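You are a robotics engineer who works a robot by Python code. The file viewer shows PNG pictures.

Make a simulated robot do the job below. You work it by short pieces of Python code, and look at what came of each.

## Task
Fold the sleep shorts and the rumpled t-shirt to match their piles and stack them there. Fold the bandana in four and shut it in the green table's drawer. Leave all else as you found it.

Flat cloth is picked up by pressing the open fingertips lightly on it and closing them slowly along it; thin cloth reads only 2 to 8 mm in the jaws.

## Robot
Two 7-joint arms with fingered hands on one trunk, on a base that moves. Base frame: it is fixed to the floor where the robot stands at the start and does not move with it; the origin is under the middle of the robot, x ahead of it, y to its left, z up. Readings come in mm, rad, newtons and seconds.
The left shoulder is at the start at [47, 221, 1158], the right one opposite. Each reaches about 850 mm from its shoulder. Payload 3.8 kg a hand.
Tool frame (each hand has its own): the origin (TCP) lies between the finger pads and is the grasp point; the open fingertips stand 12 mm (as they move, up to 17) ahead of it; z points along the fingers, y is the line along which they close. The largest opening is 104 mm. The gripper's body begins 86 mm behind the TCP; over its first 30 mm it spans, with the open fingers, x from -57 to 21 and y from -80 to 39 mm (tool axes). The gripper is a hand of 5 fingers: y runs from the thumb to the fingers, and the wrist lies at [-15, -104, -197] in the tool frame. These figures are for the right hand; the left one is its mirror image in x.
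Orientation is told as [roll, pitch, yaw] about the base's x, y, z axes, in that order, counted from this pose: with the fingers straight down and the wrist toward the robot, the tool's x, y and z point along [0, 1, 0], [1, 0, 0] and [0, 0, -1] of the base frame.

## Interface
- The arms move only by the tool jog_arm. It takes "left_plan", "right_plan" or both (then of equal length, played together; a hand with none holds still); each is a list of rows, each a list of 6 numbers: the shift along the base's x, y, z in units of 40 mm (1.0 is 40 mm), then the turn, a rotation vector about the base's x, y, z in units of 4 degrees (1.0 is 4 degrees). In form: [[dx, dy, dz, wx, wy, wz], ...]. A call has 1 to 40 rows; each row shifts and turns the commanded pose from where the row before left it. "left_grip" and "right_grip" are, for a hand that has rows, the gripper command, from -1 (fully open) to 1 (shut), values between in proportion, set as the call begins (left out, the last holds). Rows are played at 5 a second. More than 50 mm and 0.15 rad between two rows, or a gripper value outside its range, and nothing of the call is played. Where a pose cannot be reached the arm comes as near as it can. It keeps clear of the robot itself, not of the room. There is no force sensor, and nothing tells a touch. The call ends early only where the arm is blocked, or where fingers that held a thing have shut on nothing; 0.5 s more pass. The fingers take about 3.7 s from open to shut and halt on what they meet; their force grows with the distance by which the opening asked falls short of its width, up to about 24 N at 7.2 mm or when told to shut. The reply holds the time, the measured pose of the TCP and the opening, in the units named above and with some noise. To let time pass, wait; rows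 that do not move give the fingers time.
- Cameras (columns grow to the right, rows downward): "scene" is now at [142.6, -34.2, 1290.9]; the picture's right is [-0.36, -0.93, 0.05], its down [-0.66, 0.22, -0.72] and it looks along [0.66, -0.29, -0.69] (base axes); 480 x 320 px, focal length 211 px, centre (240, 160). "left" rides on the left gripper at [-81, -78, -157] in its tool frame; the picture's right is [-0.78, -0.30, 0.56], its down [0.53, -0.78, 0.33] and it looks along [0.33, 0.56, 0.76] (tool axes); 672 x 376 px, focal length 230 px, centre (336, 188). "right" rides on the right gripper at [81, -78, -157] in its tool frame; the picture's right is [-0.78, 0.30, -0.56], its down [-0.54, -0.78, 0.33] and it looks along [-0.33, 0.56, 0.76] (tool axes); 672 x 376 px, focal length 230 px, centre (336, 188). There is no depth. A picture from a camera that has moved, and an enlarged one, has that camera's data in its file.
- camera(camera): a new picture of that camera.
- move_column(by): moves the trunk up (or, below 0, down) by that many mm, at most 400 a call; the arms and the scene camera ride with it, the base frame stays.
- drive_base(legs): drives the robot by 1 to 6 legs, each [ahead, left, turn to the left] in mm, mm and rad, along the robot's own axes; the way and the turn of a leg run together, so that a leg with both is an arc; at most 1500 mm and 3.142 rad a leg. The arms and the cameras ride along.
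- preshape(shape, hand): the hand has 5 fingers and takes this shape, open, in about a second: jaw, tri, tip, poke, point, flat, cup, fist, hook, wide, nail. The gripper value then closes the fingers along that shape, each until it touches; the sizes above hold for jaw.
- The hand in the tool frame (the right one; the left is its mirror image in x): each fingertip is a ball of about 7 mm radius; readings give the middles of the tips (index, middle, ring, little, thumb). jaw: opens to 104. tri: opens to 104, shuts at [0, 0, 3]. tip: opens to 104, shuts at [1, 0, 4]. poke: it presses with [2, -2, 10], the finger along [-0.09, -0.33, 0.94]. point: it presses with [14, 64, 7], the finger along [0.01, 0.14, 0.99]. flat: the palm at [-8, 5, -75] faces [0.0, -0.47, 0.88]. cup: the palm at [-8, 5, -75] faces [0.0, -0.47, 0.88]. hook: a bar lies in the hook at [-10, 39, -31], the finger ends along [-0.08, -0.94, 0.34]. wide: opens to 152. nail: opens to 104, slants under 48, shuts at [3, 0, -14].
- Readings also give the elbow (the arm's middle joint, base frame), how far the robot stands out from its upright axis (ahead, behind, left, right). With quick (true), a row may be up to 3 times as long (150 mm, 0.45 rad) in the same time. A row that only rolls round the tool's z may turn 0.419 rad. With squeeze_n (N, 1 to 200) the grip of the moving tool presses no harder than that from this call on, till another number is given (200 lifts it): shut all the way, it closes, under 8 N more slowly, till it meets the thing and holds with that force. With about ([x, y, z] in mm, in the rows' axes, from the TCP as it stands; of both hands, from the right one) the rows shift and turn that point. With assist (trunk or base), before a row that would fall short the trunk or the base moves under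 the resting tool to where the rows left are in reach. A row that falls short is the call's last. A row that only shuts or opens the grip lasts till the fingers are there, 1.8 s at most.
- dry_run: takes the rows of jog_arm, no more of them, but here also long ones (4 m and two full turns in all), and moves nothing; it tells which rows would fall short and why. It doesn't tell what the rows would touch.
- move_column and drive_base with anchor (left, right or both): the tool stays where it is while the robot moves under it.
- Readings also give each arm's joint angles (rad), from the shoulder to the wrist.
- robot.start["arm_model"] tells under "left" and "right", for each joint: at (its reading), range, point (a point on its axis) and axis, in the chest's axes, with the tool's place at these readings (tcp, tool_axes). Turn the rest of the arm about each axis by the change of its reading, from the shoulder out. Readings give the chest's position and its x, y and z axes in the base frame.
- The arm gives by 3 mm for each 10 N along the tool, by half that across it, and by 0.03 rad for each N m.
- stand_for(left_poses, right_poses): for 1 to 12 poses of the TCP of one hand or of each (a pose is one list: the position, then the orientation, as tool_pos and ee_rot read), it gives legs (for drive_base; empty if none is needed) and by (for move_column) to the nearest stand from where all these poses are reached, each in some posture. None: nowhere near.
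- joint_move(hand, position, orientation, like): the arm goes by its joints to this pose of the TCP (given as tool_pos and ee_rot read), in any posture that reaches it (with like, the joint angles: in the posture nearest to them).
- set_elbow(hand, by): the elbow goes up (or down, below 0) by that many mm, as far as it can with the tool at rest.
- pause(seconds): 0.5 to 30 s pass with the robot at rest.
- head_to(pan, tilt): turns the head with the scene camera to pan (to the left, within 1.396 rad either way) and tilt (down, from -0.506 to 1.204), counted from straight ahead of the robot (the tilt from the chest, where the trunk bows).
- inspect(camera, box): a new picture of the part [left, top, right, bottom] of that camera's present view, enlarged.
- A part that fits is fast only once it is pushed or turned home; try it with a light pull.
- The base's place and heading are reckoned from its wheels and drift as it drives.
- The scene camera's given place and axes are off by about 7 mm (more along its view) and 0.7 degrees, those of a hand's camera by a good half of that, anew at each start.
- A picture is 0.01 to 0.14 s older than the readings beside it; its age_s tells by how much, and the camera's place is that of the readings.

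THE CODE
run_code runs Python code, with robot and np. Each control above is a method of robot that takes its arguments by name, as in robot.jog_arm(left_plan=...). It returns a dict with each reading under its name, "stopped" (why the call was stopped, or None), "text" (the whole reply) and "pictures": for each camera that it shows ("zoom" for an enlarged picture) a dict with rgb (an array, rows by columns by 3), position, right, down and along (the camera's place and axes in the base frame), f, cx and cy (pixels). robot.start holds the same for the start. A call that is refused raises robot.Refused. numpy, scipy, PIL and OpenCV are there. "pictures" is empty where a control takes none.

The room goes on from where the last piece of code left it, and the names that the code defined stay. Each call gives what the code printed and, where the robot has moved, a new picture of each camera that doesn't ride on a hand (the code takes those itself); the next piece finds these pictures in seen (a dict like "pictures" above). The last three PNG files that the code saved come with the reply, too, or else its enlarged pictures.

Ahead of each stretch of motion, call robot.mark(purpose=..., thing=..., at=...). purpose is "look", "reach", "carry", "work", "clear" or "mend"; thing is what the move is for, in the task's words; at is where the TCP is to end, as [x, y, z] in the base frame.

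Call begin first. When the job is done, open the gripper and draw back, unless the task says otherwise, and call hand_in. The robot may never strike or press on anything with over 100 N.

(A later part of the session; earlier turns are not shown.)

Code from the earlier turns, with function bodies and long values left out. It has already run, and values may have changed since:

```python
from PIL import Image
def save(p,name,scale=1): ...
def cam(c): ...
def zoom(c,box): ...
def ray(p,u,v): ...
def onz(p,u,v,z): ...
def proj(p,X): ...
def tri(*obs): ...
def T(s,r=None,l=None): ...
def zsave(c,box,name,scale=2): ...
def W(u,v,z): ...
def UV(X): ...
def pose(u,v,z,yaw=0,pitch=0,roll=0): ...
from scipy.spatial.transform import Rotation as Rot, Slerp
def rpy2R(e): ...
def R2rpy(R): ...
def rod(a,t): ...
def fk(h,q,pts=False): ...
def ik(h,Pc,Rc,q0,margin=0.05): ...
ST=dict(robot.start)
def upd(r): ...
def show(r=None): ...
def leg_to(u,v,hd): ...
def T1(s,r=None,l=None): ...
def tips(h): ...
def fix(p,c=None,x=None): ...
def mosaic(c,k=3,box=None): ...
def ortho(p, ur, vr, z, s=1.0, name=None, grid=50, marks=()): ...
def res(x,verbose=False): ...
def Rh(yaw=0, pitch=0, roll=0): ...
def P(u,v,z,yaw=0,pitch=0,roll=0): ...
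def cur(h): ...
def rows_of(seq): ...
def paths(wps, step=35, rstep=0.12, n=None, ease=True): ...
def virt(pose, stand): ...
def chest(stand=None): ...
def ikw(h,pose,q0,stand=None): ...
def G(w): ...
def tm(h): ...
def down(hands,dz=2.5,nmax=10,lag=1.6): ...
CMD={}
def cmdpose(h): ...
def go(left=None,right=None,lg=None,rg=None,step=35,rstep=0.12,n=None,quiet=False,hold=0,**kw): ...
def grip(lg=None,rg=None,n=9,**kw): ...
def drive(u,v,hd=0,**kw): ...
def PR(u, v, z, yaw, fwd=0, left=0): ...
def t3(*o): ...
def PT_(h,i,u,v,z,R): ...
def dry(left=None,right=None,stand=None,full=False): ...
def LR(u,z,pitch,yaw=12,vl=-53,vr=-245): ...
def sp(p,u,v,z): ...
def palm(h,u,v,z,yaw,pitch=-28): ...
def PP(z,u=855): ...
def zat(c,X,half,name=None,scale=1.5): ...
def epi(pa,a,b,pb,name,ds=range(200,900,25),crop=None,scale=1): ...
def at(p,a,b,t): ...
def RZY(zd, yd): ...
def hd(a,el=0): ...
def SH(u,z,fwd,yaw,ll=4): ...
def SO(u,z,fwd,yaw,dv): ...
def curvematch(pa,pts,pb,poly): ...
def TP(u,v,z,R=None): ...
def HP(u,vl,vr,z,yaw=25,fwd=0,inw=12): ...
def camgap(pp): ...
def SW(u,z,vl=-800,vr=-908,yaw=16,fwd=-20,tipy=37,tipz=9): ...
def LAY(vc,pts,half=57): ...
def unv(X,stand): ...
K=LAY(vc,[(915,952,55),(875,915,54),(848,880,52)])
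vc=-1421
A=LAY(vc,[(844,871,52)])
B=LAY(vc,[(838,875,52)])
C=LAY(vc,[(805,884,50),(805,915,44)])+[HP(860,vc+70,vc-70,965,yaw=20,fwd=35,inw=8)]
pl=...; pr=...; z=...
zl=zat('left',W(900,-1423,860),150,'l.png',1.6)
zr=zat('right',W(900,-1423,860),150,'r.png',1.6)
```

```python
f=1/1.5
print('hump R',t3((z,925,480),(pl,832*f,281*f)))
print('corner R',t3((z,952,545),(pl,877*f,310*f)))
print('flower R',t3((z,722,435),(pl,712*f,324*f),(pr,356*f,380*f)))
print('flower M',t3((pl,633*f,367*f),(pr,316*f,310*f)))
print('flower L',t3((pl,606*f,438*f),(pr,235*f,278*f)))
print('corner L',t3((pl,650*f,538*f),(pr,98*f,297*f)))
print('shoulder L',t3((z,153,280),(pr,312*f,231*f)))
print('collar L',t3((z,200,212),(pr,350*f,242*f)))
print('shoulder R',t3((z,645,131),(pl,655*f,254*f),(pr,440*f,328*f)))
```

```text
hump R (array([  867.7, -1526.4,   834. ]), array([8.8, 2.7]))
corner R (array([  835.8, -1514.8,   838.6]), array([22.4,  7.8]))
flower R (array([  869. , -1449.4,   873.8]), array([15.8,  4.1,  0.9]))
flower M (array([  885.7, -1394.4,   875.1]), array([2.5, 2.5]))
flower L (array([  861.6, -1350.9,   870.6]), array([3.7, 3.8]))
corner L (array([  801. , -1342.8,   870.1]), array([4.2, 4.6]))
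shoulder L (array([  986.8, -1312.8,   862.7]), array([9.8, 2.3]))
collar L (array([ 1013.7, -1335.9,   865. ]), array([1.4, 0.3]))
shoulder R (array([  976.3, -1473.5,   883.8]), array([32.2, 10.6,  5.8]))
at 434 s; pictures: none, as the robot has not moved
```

```python
Rr=PR(930,-1500,1060,15,28,5)
for yaw in (-70,-55):
    L=[palm('left',850,-1380,935,yaw,-30),palm('left',846,-1380,872,yaw,-30),palm('left',860,-1380,870,yaw,-30),palm('left',900,-1380,905,yaw,-30),palm('left',955,-1378,870,yaw,-30),palm('left',970,-1378,866,yaw,-30),palm('left',960,-1350,950,yaw,-30)]
    print(yaw,UV(L[1][0]));dry(L,[Rr])
    q=np.array(ST['left_joint angles'])
    for k in L: q,e,er,el=ikw('left',k,q);print(np.round(q,2),round(e,1),UV(el))
q,e,er,el=ikw('right',Rr,ST['right_joint angles']);print(q,UV(el))
```

```text
-70 [  849.8 -1413.9   804.5]
every row is in reach
[ 1.1  0.6 -1.4  2.   0.3 -0.5  0.8] 0.0 [ 788.9 -903.  1009.2]
[ 0.9  0.6 -1.4  1.9  0.1 -0.4  0.8] 0.0 [ 766.  -907.6  974.3]
[ 1.   0.6 -1.4  1.8  0.1 -0.4  0.8] 0.0 [ 771.  -909.8  979.5]
[ 1.1  0.6 -1.5  1.8  0.3 -0.3  0.8] 0.0 [ 797.2 -912.7 1018.3]
[ 1.2  0.5 -1.6  1.5  0.4 -0.1  0.8] 0.0 [ 808.3 -934.5 1028.9]
[ 1.3  0.5 -1.7  1.4  0.4 -0.1  0.8] 0.0 [ 812.8 -942.4 1035.4]
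[ 1.5  0.7 -1.7  1.7  0.6 -0.2  0.8] 0.0 [ 821.4 -899.3 1095.3]
-55 [  858.5 -1411.8   804.5]
every row is in reach
[ 0.9  0.5 -1.3  2.   0.  -0.8  0.9] 0.0 [ 757.2 -920.3  959.1]
[ 0.7  0.5 -1.3  1.9 -0.2 -0.7  1. ] 0.0 [ 733.4 -920.6  936.1]
[ 0.8  0.5 -1.3  1.9 -0.1 -0.7  1. ] 0.0 [ 738.  -921.8  939.8]
[ 0.9  0.5 -1.3  1.9  0.  -0.7  0.9] 0.0 [ 764.4 -923.3  966.1]
[ 0.9  0.5 -1.3  1.6  0.1 -0.5  0.9] 0.0 [ 771.8 -936.4  970.6]
[ 1.   0.5 -1.3  1.5  0.1 -0.4  0.9] 0.0 [ 776.1 -941.4  974.6]
[ 1.1  0.6 -1.3  1.8  0.3 -0.6  0.9] 0.0 [ 791.9 -900.4 1016.1]
[ 0.7  1.  -0.4  2.1  1.  -1.   0.2] [  490.1 -1672.4  1023.2]
at 434 s; pictures: scene
```

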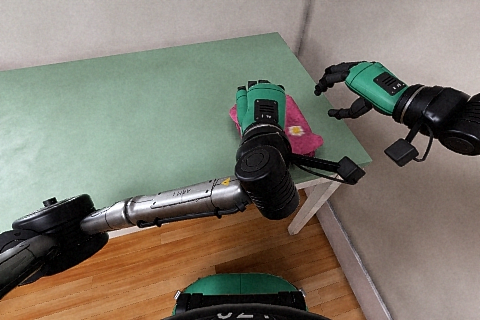

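```python
Rr=PR(985,-1495,1050,10,28,0)
H0=palm('left',850,-1375,935,-72,-30)
robot.mark(purpose='reach',thing='t-shirt',at=list(H0[0]))
upd(robot.preshape(shape='flat',hand='left'))
mid=palm('left',830,-1345,990,-45,-32)
go([mid,H0],[PR(925,-1497,1010,16,32,5),Rr],step=22,rstep=0.12)
print(UV(ST['right_elbow']));print(tm('left'))
z=zat('scene',W(920,-1423,860),70,'s.png',2.2)
pl=fix(cam('left'),'left');save(pl,'l.png',1.5);pr=fix(cam('right'),'right');save(pr,'r.png',1.5)
```

```text
left off by [-0.1 -2.  -0.2]
right off by [-0.3 -2.3 -0.3]
left uvz [  852.6 -1411.    867.3] rot [0.0, -0.52, -1.03] w 0.0 q [1.0, 0.62, -1.35, 1.98, 0.39, -0.52, 0.63]
right uvz [  984.7 -1497.3  1049.7] rot [-0.09, -0.48, 0.43] w 37.0 q [0.91, 0.81, -0.54, 1.98, 0.77, -1.04, 0.32]
t 437.5 base [702.5, -1056.5, -0.032] uv [  443.1 -1188.8     0. ] chest [711.6, -1057.6, 1158.7] bow 0.134 out [650.0, 370.0, 430.0, 500.0]
[  540.4 -1652.7  1020. ]
[array([  862.8, -1482.3,   936.8]), array([  888.5, -1485. ,   937.3]), array([  905.8, -1470. ,   938.6]), array([  918.6, -1438.4,   936.7]), array([  821.1, -1448.6,   936.6])]
at 437 s; pictures: scene, s.png, l.png, r.png
```

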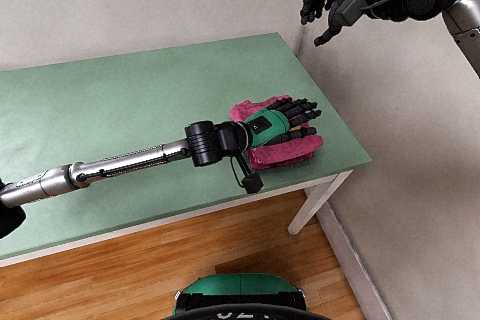

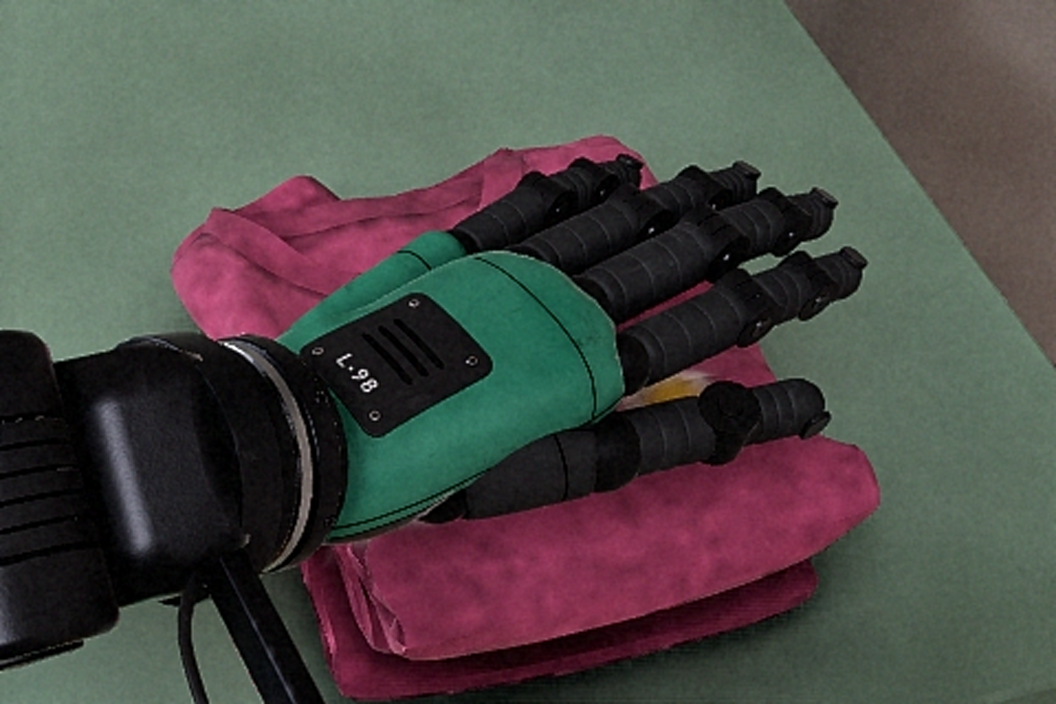

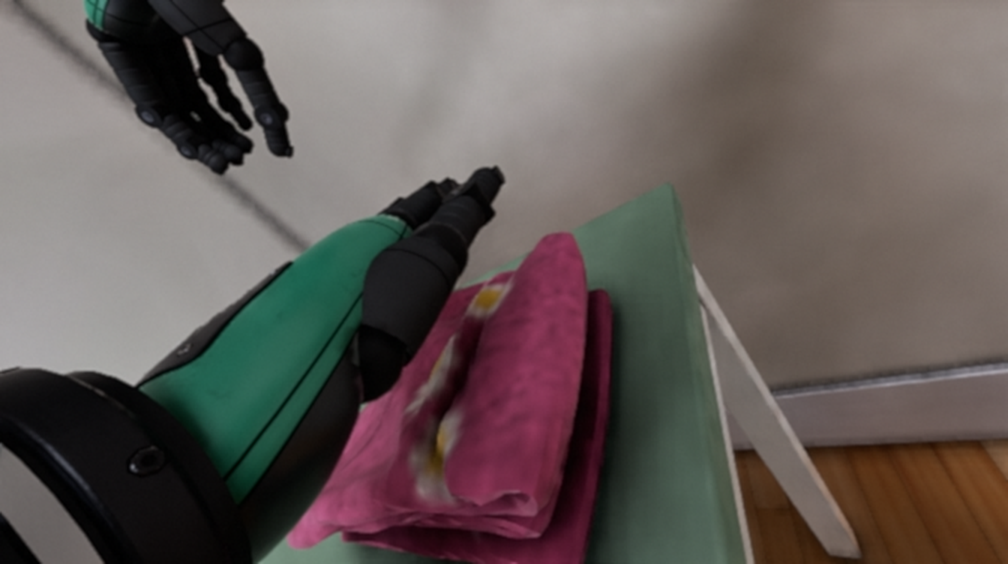

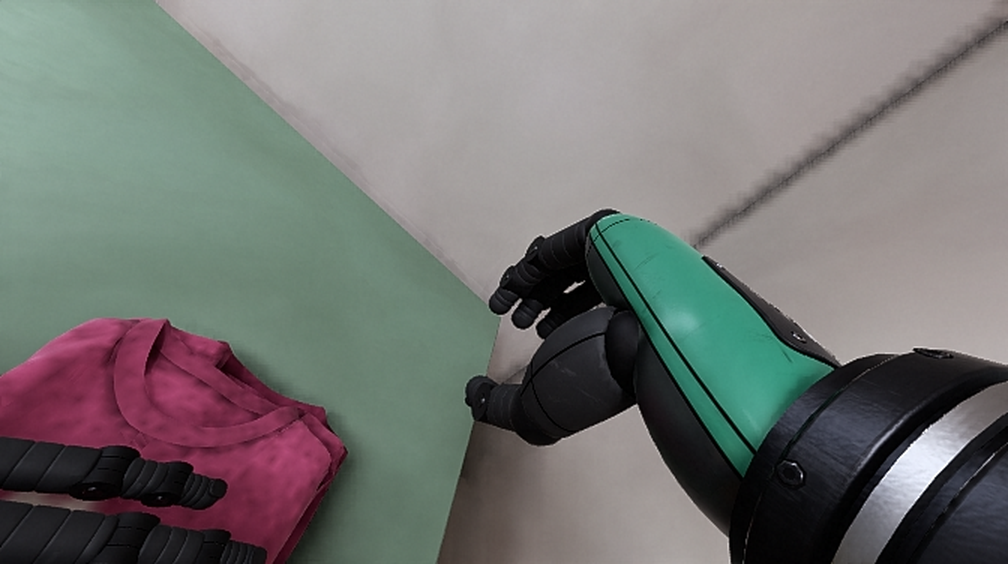

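```python
L1=[palm('left',838,-1388,892,-80,-30),palm('left',842,-1388,869,-80,-30),palm('left',854,-1388,868,-80,-30)]
L2=[palm('left',862,-1388,900,-80,-30),palm('left',925,-1388,900,-78,-30),palm('left',940,-1388,868,-78,-30),palm('left',953,-1388,865,-78,-30)]
L3=[palm('left',955,-1385,905,-76,-30),palm('left',925,-1230,985,-55,-32)]
if dry(L1+L2+L3):
    robot.mark(purpose='work',thing='t-shirt',at=list(L1[-1][0]))
    go(L1,step=11,hold=1,quiet=True);print(UV(cur('left')[0]-L1[-1][0]))
    robot.mark(purpose='work',thing='t-shirt',at=list(L2[-1][0]))
    go(L2,step=14,hold=1,quiet=True)
    robot.mark(purpose='clear',thing='t-shirt',at=list(L3[-1][0]))
    go(L3,step=26)
    z=zat('scene',W(920,-1423,860),62,'s.png',2.2)
    ortho(z,(780,1120),(-1580,-1270),865,0.42,'o.png')
    zl=zat('left',W(920,-1400,850),110,'l.png',1.6)
```

```text
every row is in reach
left off by [-1.  -2.6  0.3]
[-1.  -2.6  0.3]
left off by [-1.  -3.2  2. ]
left off by [-1.4 -2.5 -0.2]
left uvz [  937.4 -1266.2   918.5] rot [0.0, -0.56, -0.74] w 0.0 q [0.97, 1.08, -1.19, 2.2, 0.34, -0.49, 0.87]
right uvz [  984.3 -1497.4  1049.6] rot [-0.09, -0.48, 0.43] w 37.0 q [0.91, 0.81, -0.54, 1.99, 0.77, -1.04, 0.32]
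t 445.7 base [702.5, -1056.5, -0.032] uv [  443.1 -1188.8     0. ] chest [711.5, -1057.6, 1158.5] bow 0.134 out [650.0, 370.0, 540.0, 500.0]
at 446 s; pictures: scene, s.png, o.png, l.png
```

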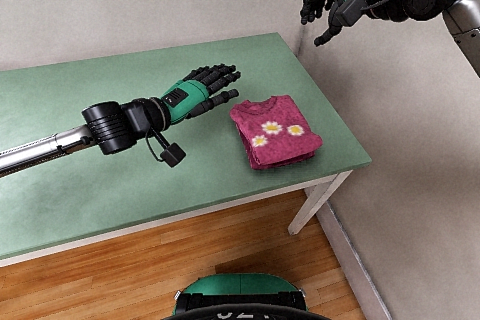

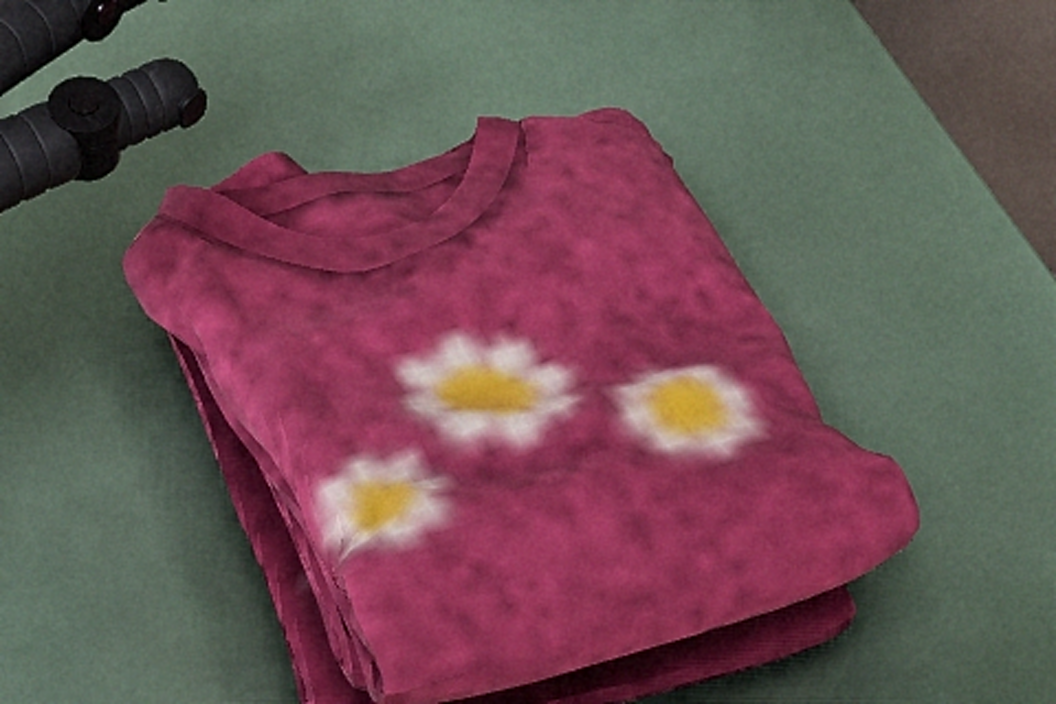

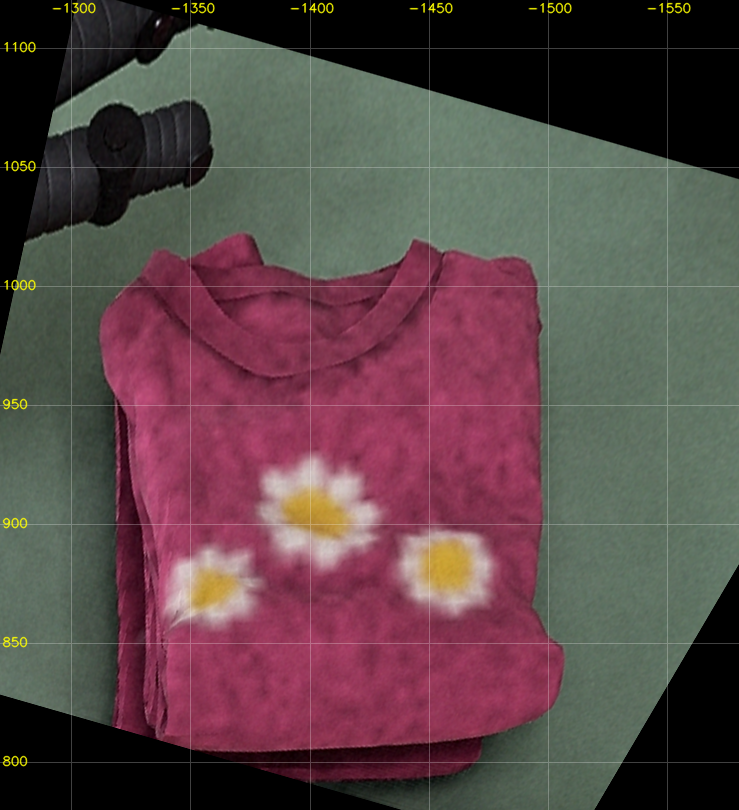

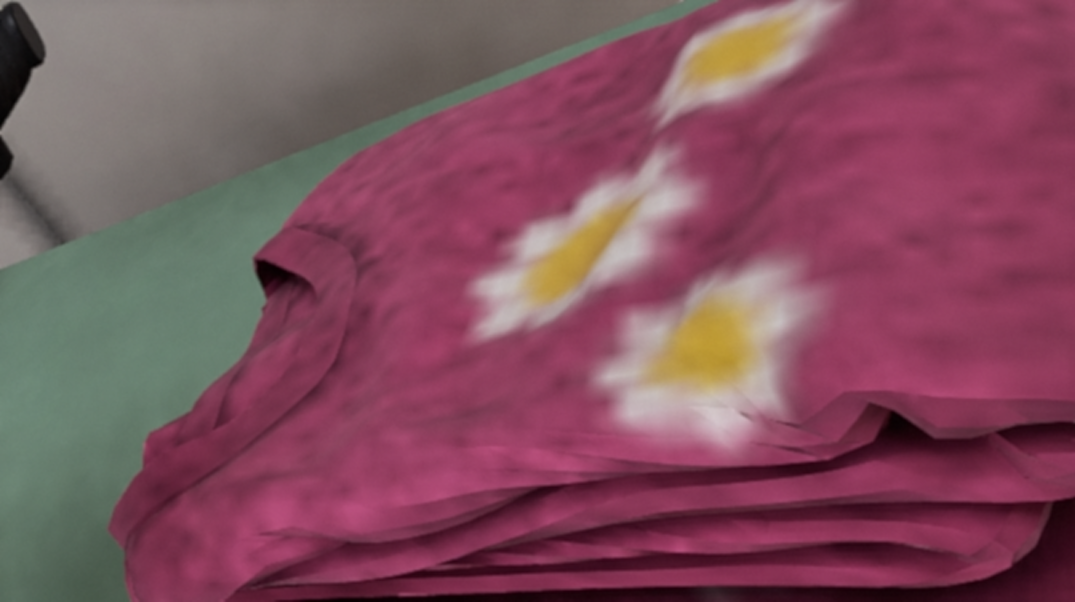

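```python
robot.mark(purpose='reach',thing='bandana',at=list(W(1165,-163,900)))
drive(470,-300,0)
ps=mosaic('scene',3);save(ps,'s.png',.85)
ortho(ps,(740,1500),(-800,100),804,0.85,'o.png')
```

```text
left uvz [ 955.3 -228.2  918.3] rot [0.0, -0.56, -0.45] w 0.0 q [0.97, 1.08, -1.19, 2.2, 0.34, -0.49, 0.87]
right uvz [1064.6 -436.8 1049.7] rot [-0.09, -0.48, 0.72] w 37.0 q [0.91, 0.81, -0.54, 1.99, 0.77, -1.04, 0.32]
t 451.5 base [516.3, -181.4, 0.244] uv [ 461.3 -294.3    0. ] chest [522.1, -178.3, 1158.4] bow 0.134 out [650.0, 360.0, 540.0, 500.0]
at 452 s; pictures: scene, s.png, o.png
```

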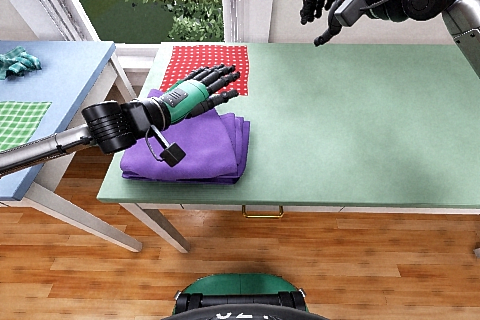

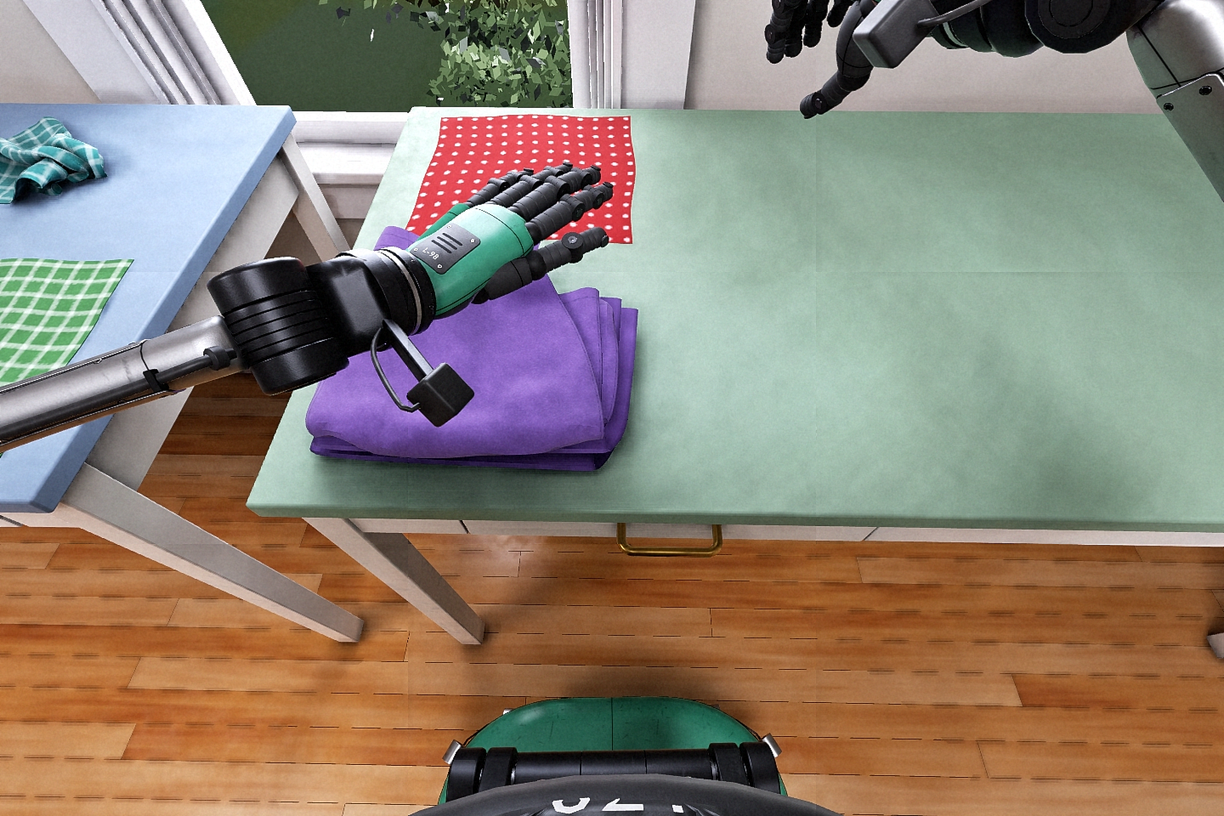

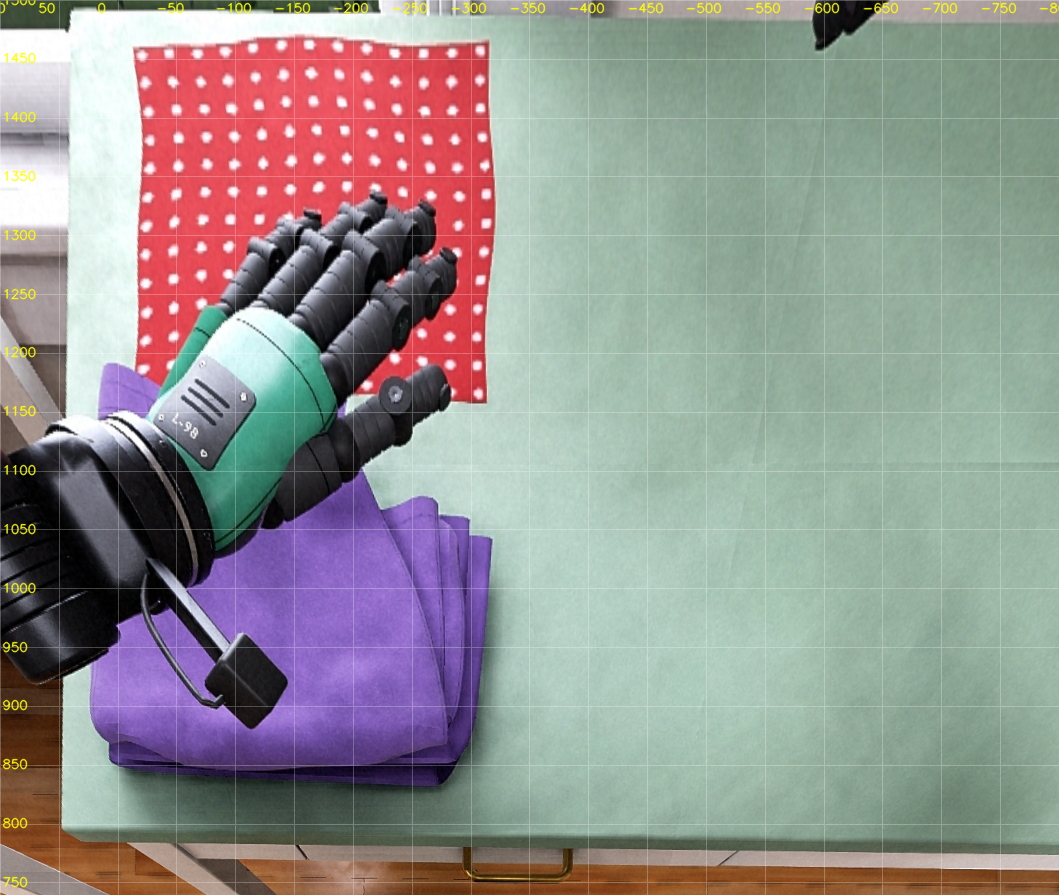

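```python
k=1/.85
print('leg foot',UV(onz(ps,484*k,643*k,0)),UV(onz(ps,462*k,643*k,0)),UV(onz(ps,485*k,622*k,0)))
print('blue leg',UV(onz(ps,360*k,640*k,0)))
for zz in (200,300,400): print(zz,'base front',UV(onz(ps,612*k,697*k,zz)),'corner',UV(onz(ps,505*k,712*k,zz)),UV(onz(ps,468*k,745*k,zz)))
print(ST['trunk travel left (down, up)'])
def rp(pose):
    return list(map(float,pose[0]))+list(map(float,Rot.from_matrix(pose[1]@rpy2R([0,0,0]).T).as_euler('xyz')))
print(rp(cur('left')),ST['left_tool_pos'],ST['left_ee_rot'])
for f in (0,8):
    a,b=P(1311,-48,814,-0,-f),P(1311,-282,814,0,-f)
    print(f,robot.stand_for(left_poses=[rp(a)],right_poses=[rp(b)])['text'])
    for st in ((545,-200,0),): dry([P(1200,-48,950,0,-f),a],[P(1200,-282,950,0,-f),b],stand=st)
```

```text
leg foot [818.3  -8.1   0. ] [818.1  40.1   0. ] [861.9  -4.4   0. ]
blue leg [823.3 264.9   0. ]
200 base front [ 696.7 -288.7  200. ] corner [ 673.  -103.9  200. ] [624.4 -47.3 200. ]
300 base front [ 687.6 -288.8  300. ] corner [ 666.1 -121.3  300. ] [622.1 -70.  300. ]
400 base front [ 678.5 -288.9  400. ] corner [ 659.2 -138.7  400. ] [619.8 -92.8 400. ]
[-231.0, 225.0]
[982.2, -4.4, 918.3, 0.003999999999999976, -0.5599999999999998, -0.45199999999999996] [982.2, -4.4, 918.3] [0.004, -0.56, -0.452]
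0 legs: [[150.0, 0.0, 0.0]]
by: -100.0
left hand would fall short: row 2 (row 2: the arm is stretched; short by 15.0 mm and 0.0 rad; the last pose is in reach with the trunk moved by -150.0 mm; with assist the robot looks for a place from which the rows are in reach)
right hand would fall short: row 2 (row 2: the arm is stretched; short by 25.0 mm and 0.0 rad; the last pose is in reach with the trunk moved by -150.0 mm; with assist the robot looks for a place from which the rows are in reach)
8 legs: [[150.0, 0.0, 0.0]]
by: -100.0
every row is in reach
at 452 s; pictures: scene
```

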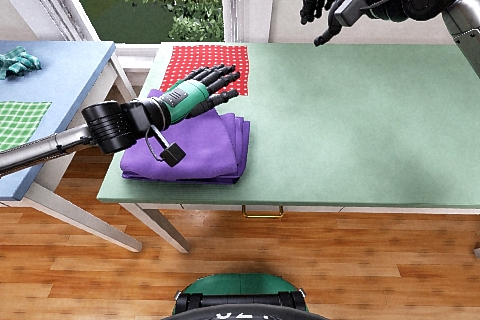

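```python
a=[P(1010,-180,1030,-15,-18),P(1120,-143,1055,0,-10)];b=[P(1085,-405,1055,10,-18),P(1120,-376,1055,0,-10)]
if dry(a,b):
    robot.mark(purpose='reach',thing='bandana',at=list(W(1311,-48,814)))
    go(a,b,rg=G(46),step=28,quiet=True)
    upd(robot.preshape(shape='jaw',hand='left'))
    upd(robot.move_column(by=-100));CMD.clear();show()
    drive(548,-200,0)
    ps=mosaic('scene',3);save(ps,'s.png',.85)
    pl=fix(cam('left'),'left');save(pl,'l.png',1.5);pr=fix(cam('right'),'right');save(pr,'r.png',1.5)
```

```text
every row is in reach
left uvz [1119.5 -143.5  958. ] rot [-0.0, -0.17, 0.23] w 101.2 q [1.36, 0.46, -0.63, 1.7, 0.54, -1.63, 0.62]
right uvz [1119.5 -375.7  958.1] rot [-0.0, -0.18, 0.23] w 45.3 q [1.27, 0.18, -0.5, 1.68, 0.23, -1.75, 0.52]
t 457.0 base [516.3, -181.3, 0.244] uv [ 461.4 -294.2    0. ] chest [560.7, -169.0, 1050.0] bow 0.276 out [730.0, 360.0, 410.0, 360.0]
left uvz [1208.9  -62.   955.4] rot [-0.0, -0.17, 0.22] w 101.2 q [1.36, 0.47, -0.64, 1.7, 0.54, -1.63, 0.62]
right uvz [1205.1 -294.7  955.2] rot [-0.0, -0.18, 0.21] w 45.3 q [1.26, 0.19, -0.5, 1.68, 0.23, -1.74, 0.52]
t 459.1 base [575.3, -72.6, 0.23] uv [ 543.6 -201.8    0. ] chest [625.1, -60.3, 1049.9] bow 0.276 out [740.0, 390.0, 410.0, 350.0]
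at 459 s; pictures: scene, s.png, l.png, r.png
```

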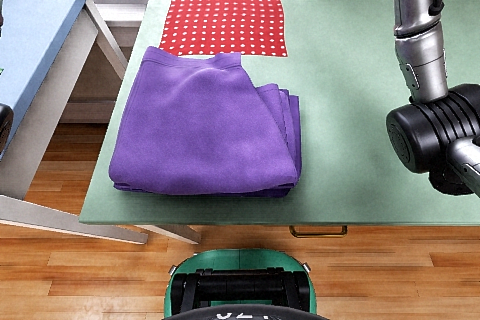

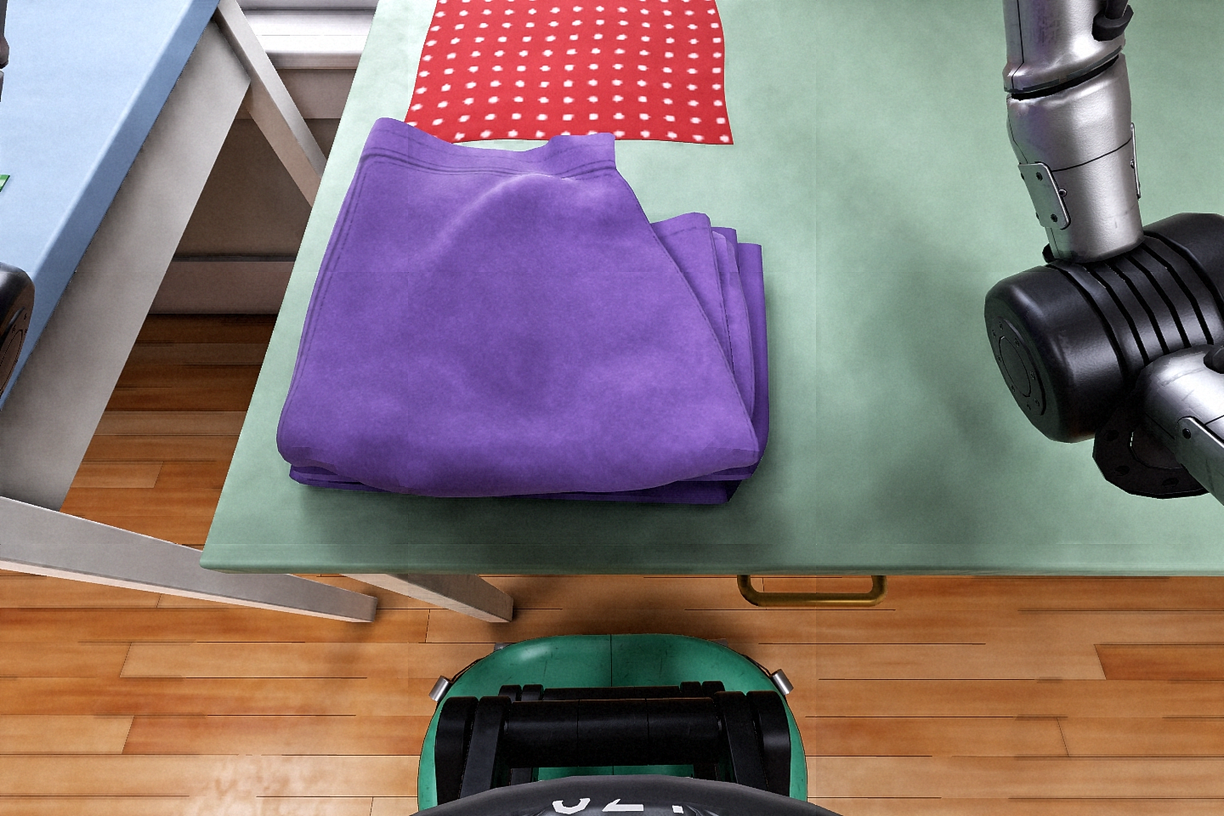

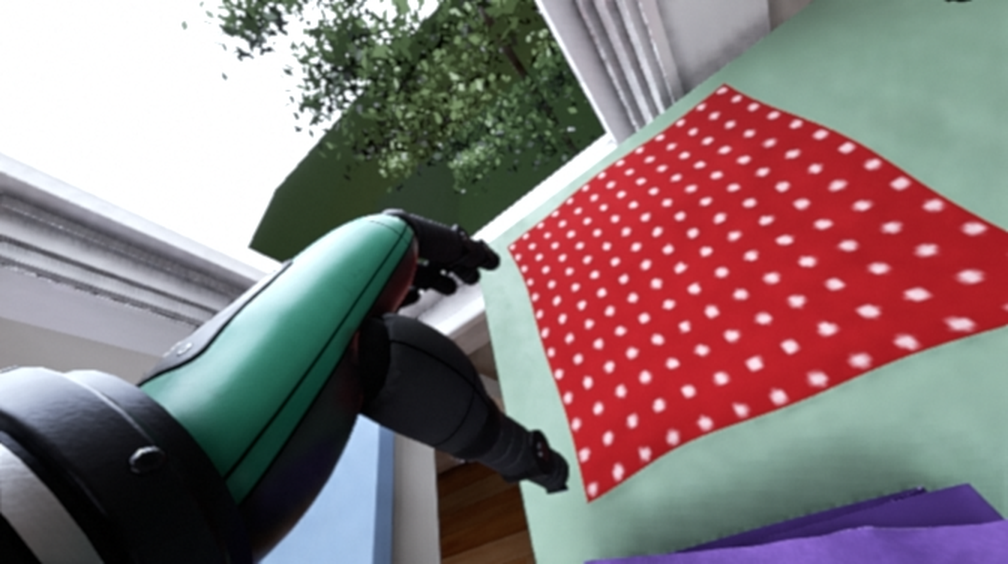

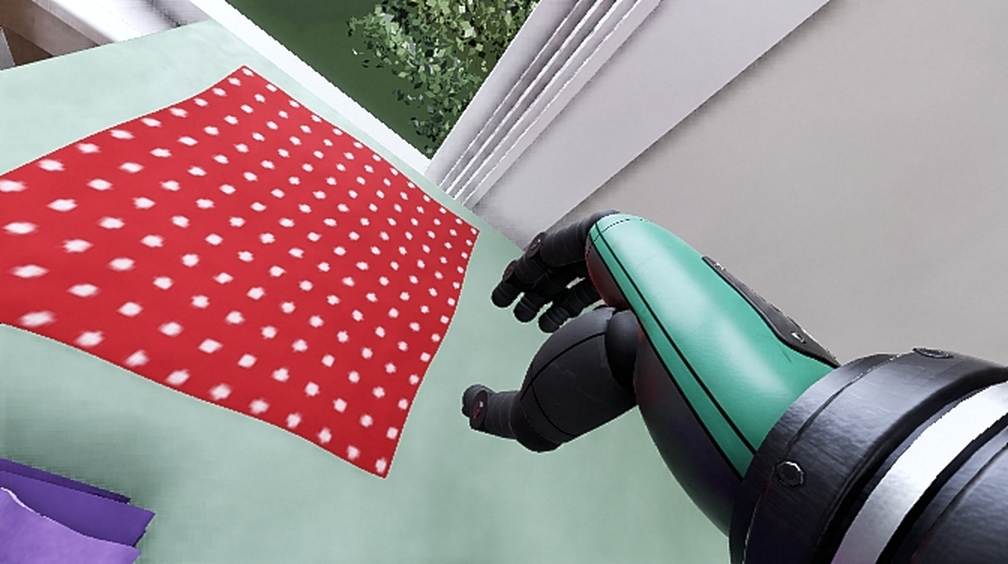

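```python
print('elbows',UV(ST['left_elbow']),UV(ST['right_elbow']))
f=1/1.5
print('FL',t3((pl,509*f,247*f),(pr,245*f,66*f)),'FR',t3((pl,725*f,84*f),(pr,479*f,231*f)))
for nm,p_,x,y in(('NL',pl,589,502),('FL',pl,509,247),('FR',pl,725,84),('FL',pr,245,66),('FR',pr,479,231),('NR',pr,385,478)): print(nm,UV(onz(p_,x*f,y*f,805)))
ortho(pl,(1100,1500),(-370,40),805,0.7,'o.png');ortho(pr,(1100,1500),(-370,40),805,0.7,'o2.png');ortho(ps,(1100,1500),(-370,40),805,0.7,'o3.png')
Image.fromarray(np.hstack([np.array(Image.open(n)) for n in('o.png','o2.png','o3.png')])).save('oo.png')
for h,v in(('left',-48),('right',-282)):
    q,e,er,el=ikw(h,P(1308,v,814,0,-1),ST[h+'_joint angles']);print(np.round(q,2),e,UV(el))
```

```text
elbows [881.1 135.6 933.9] [ 890.1 -462.3  902. ]
FL (array([1432.2,  -24.2,  823.5]), array([1.3, 1.7])) FR (array([1441.5, -308.6,  819.9]), array([0.9, 0.7]))
NL [1149.6  -13.3  805. ]
FL [1450.5  -17.2  805. ]
FR [1457.7 -317.3  805. ]
FL [1458.6  -10.3  805. ]
FR [1462.1 -314.2  805. ]
NR [1155.4 -311.2  805. ]
[ 1.4  0.3 -0.7  1.   0.5 -1.3  0.4] 0.007825670888525987 [900.1  79.9 934. ]
[ 1.4  0.  -0.5  0.9  0.2 -1.3  0.4] 0.009430552423554913 [ 904.2 -415.5  926. ]
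at 459 s; pictures: o2.png, o3.png, oo.png
```

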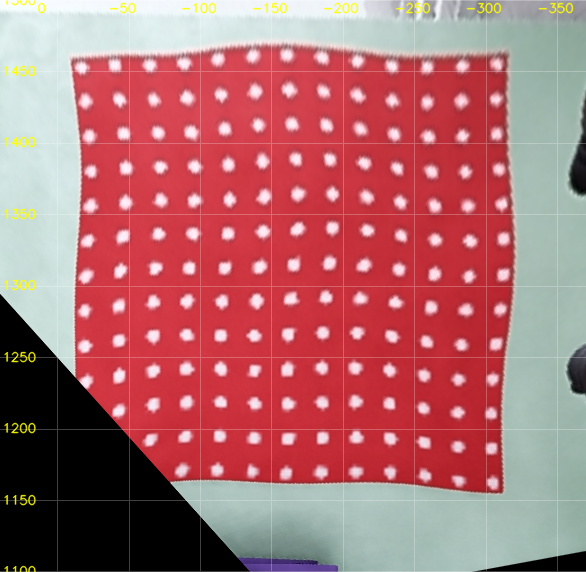

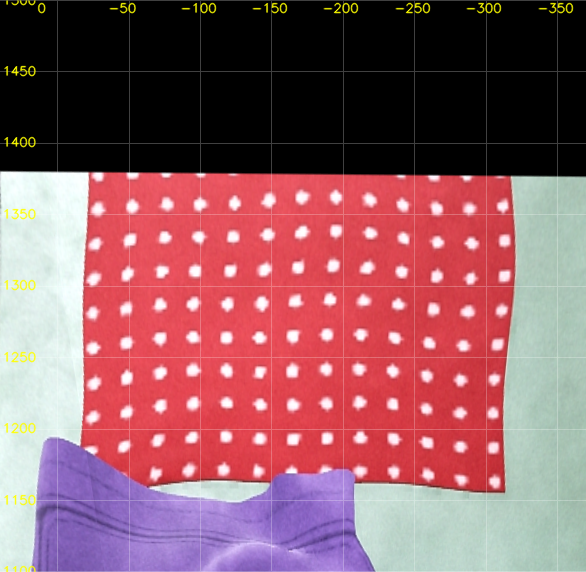

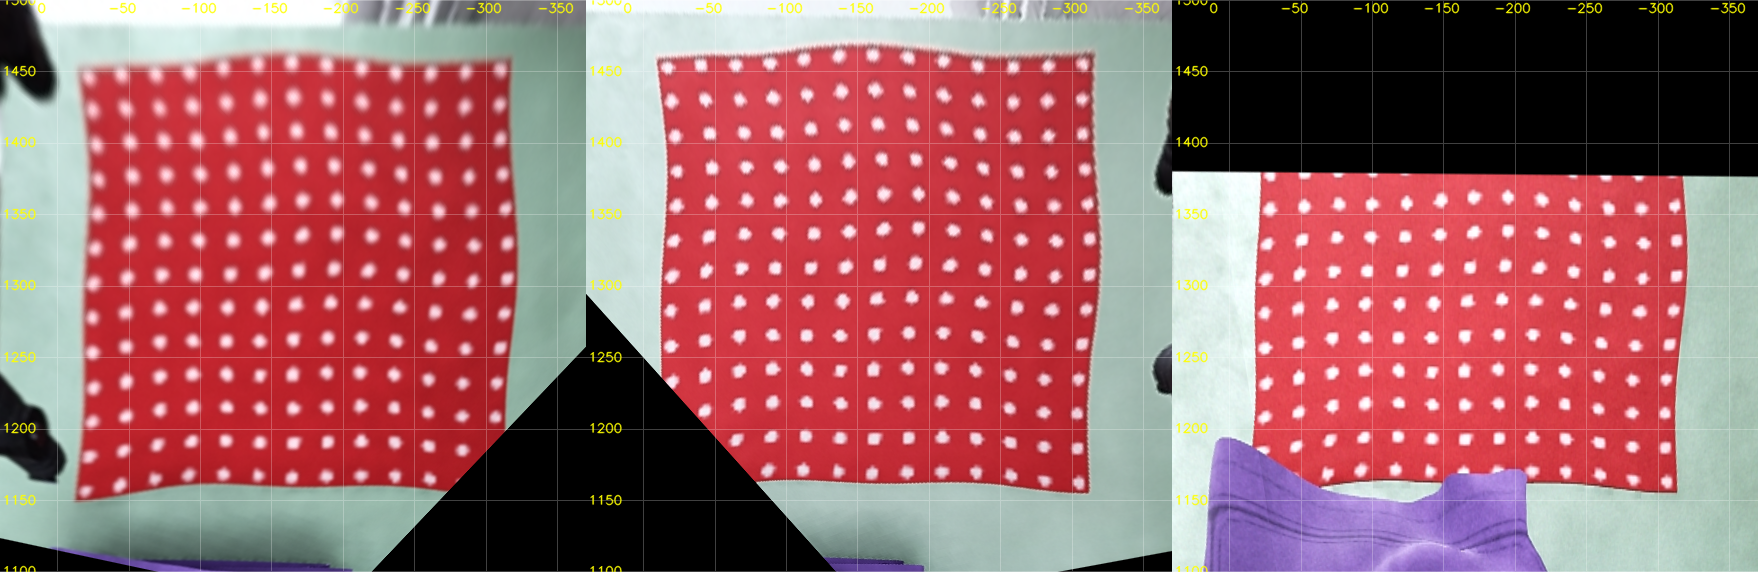

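```python
a=[P(1290,-50,890,0,-4),P(1308,-48,845,0,-1)];b=[P(1287,-287,890,0,-4),P(1305,-286,845,0,-1)]
if dry(a+[P(1308,-48,812,0,-1)],b+[P(1305,-286,812,0,-1)]):
    robot.mark(purpose='reach',thing='bandana',at=list(W(1305,-286,814)))
    go(a,b,lg=G(50),rg=G(50),step=18)
    print('elbows',UV(ST['left_elbow']),UV(ST['right_elbow']));print(tm('left'));print(tm('right'))
    pl=fix(cam('left'),'left');save(pl,'l.png',1.5);pr=fix(cam('right'),'right');save(pr,'r.png',1.5)
    mk=[t[:2] for t in tm('left')+tm('right')]
    ortho(pl,(1100,1500),(-370,40),805,0.7,'o.png',marks=mk);ortho(pr,(1100,1500),(-370,40),805,0.7,'o2.png',marks=mk)
    Image.fromarray(np.hstack([np.array(Image.open(n)) for n in('o.png','o2.png')])).save('oo.png')
    save(pl,'l.png',1.5);save(pr,'r.png',1.5)
```

```text
every row is in reach
left uvz [1308.5  -47.9  845.1] rot [-0.0, -0.02, 0.23] w 49.9 q [1.44, 0.27, -0.7, 1.03, 0.53, -1.31, 0.42]
right uvz [1305.6 -285.6  844.9] rot [-0.0, -0.02, 0.23] w 49.0 q [1.45, 0.12, -0.7, 0.97, 0.41, -1.34, 0.49]
t 461.8 base [575.3, -72.6, 0.23] uv [ 543.6 -201.8    0. ] chest [625.3, -60.0, 1050.0] bow 0.276 out [830.0, 390.0, 360.0, 350.0]
elbows [904.8  79.8 946.9] [ 912.1 -437.5  948. ]
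[array([1340.1,  -53.8,  841.8]), array([1340.6,  -37.7,  841. ]), array([1341.5,  -21. ,  846.2]), array([1342.4,   -4.9,  857.9]), array([1275.8,  -47.6,  842. ])]
[array([1337. , -279.6,  841.4]), array([1337.9, -296.5,  842.2]), array([1337.3, -313.5,  846.2]), array([1339.9, -328. ,  858.1]), array([1272.8, -285.4,  841.6])]
at 462 s; pictures: scene, oo.png, l.png, r.png
```

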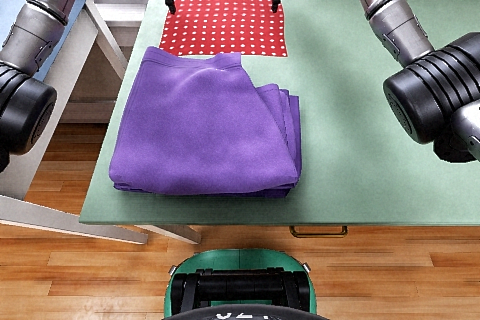

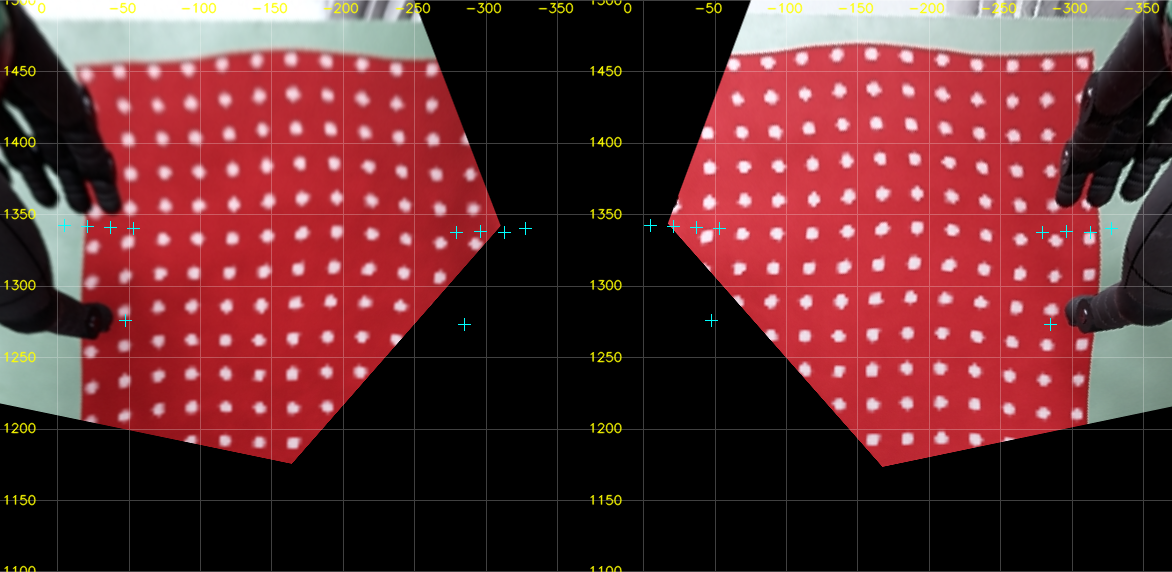

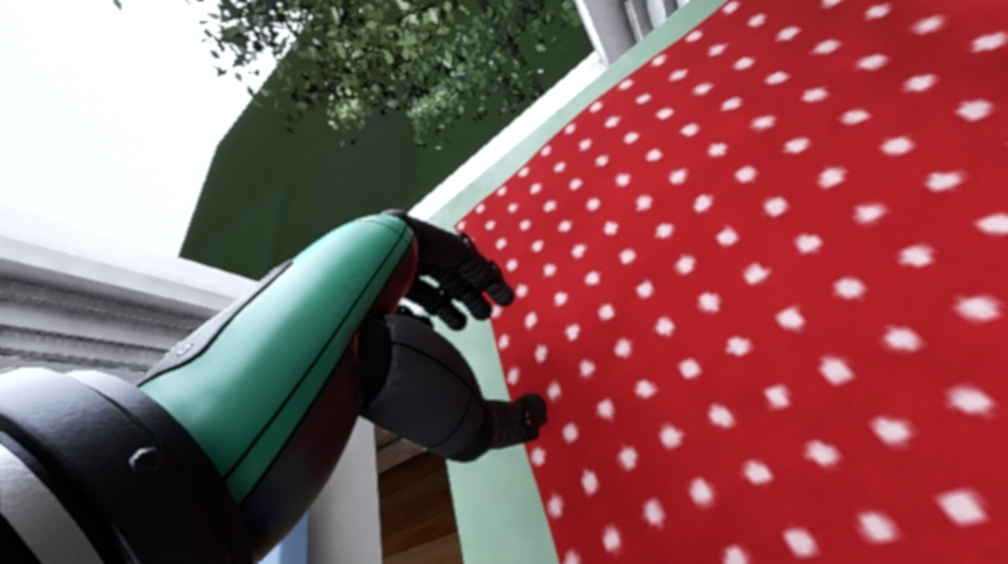

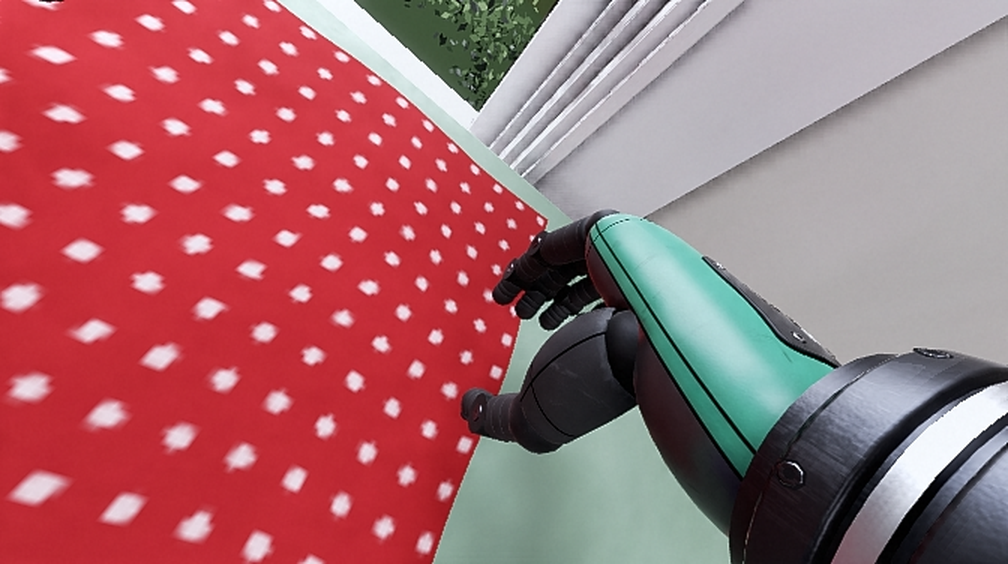

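```python
go([P(1308,-49,822,0,-1),P(1308,-49,813,0,-1)],[P(1306,-286,822,0,-1),P(1306,-286,813,0,-1)],step=8,hold=1)
print('elbows',UV(ST['left_elbow']),UV(ST['right_elbow']));print(tm('left'));print(tm('right'))
print(ST['left_fingertips'],ST['right_fingertips'])
zl=zat('left',W(1308,-49,810),70,'l.png',1.3);zr=zat('right',W(1306,-286,810),70,'r.png',1.3)
```

```text
left off by [0.  0.2 3.2]
left uvz [1308.   -48.8  816.2] rot [-0.0, -0.02, 0.23] w 49.7 q [1.4, 0.26, -0.71, 1.01, 0.51, -1.26, 0.42]
right uvz [1305.9 -285.4  814.3] rot [-0.0, -0.02, 0.23] w 49.2 q [1.41, 0.12, -0.7, 0.95, 0.39, -1.28, 0.5]
t 463.3 base [575.2, -72.6, 0.23] uv [ 543.5 -201.8    0. ] chest [624.1, -60.3, 1050.3] bow 0.275 out [830.0, 390.0, 360.0, 350.0]
elbows [900.7  78.8 935.1] [ 907.5 -436.5  936.1]
[array([1339.6,  -54.6,  812.9]), array([1340. ,  -38.5,  812.1]), array([1340.9,  -21.8,  817.3]), array([1341.8,   -5.7,  829. ]), array([1275.6,  -48.8,  812.2])]
[array([1337.4, -279.5,  810.8]), array([1338.2, -296.4,  811.6]), array([1337.6, -313.4,  815.6]), array([1340.2, -327.9,  827.4]), array([1273.4, -286.1,  810.8])]
[[-5.8, 31.5, 3.9], [10.3, 31.9, 4.7], [27.0, 32.9, -0.5], [43.1, 34.0, -12.2], [0.0, -32.5, 3.4]] [[5.9, 31.4, 4.1], [-11.0, 32.2, 3.3], [-28.0, 31.7, -0.6], [-42.5, 34.5, -12.4], [-0.7, -32.6, 2.9]]
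at 463 s; pictures: scene, l.png, r.png
```

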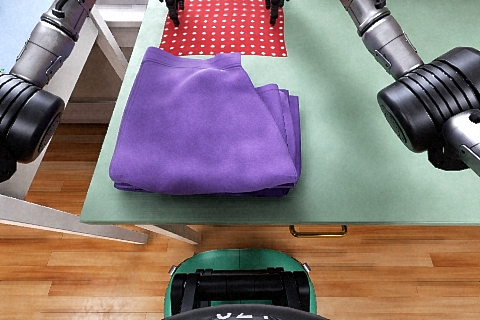

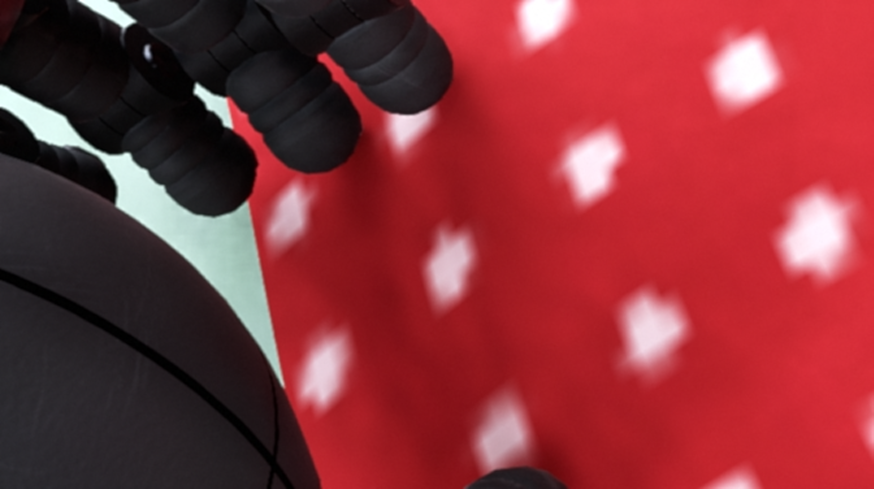

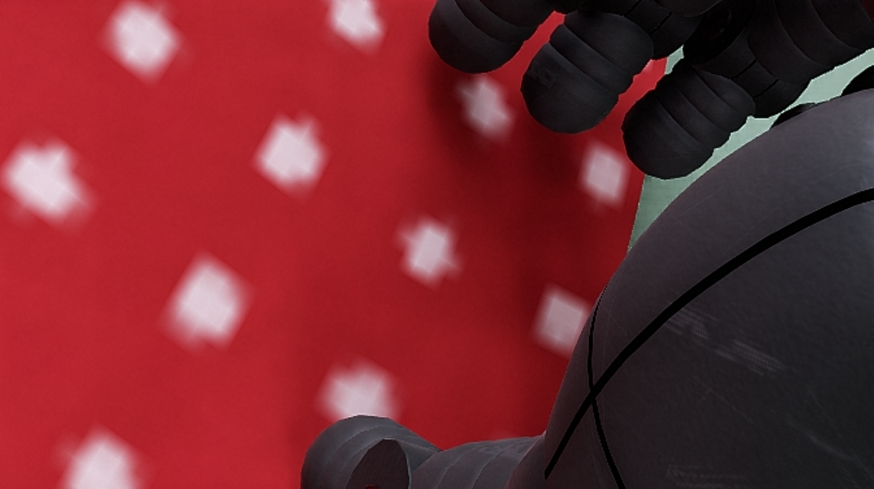

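```python
go([P(1308,-49,813,0,-1)],[P(1306,-286,811.5,0,-1)],lg=1,rg=1,n=1,hold=10)
print(ST['left_fingertips'],ST['right_fingertips'])
pl=fix(cam('left'),'left');save(pl,'l.png',1.5);pr=fix(cam('right'),'right');save(pr,'r.png',1.5)
```

```text
left off by [-0.7 -0.2  3.7]
right off by [-1.2  1.6  3.7]
left uvz [1307.3  -49.2  816.7] rot [-0.0, -0.02, 0.23] w 0.0 q [1.39, 0.27, -0.71, 1.02, 0.51, -1.26, 0.42]
right uvz [1304.8 -284.4  815.2] rot [-0.0, -0.02, 0.23] w 0.0 q [1.4, 0.12, -0.7, 0.96, 0.39, -1.28, 0.5]
t 466.0 base [575.2, -72.6, 0.23] uv [ 543.5 -201.8    0. ] chest [623.6, -60.5, 1050.2] bow 0.275 out [800.0, 390.0, 360.0, 350.0]
[[-6.1, 3.0, 4.0], [11.6, 0.5, 4.3], [26.6, -0.2, 0.8], [43.0, 0.5, -12.0], [0.2, -6.3, 3.3]] [[6.4, 2.9, 3.7], [-12.0, -0.3, 4.0], [-28.2, -0.1, 1.7], [-41.9, 1.9, -12.0], [-1.1, -5.5, 4.3]]
at 467 s; pictures: scene, l.png, r.png
```

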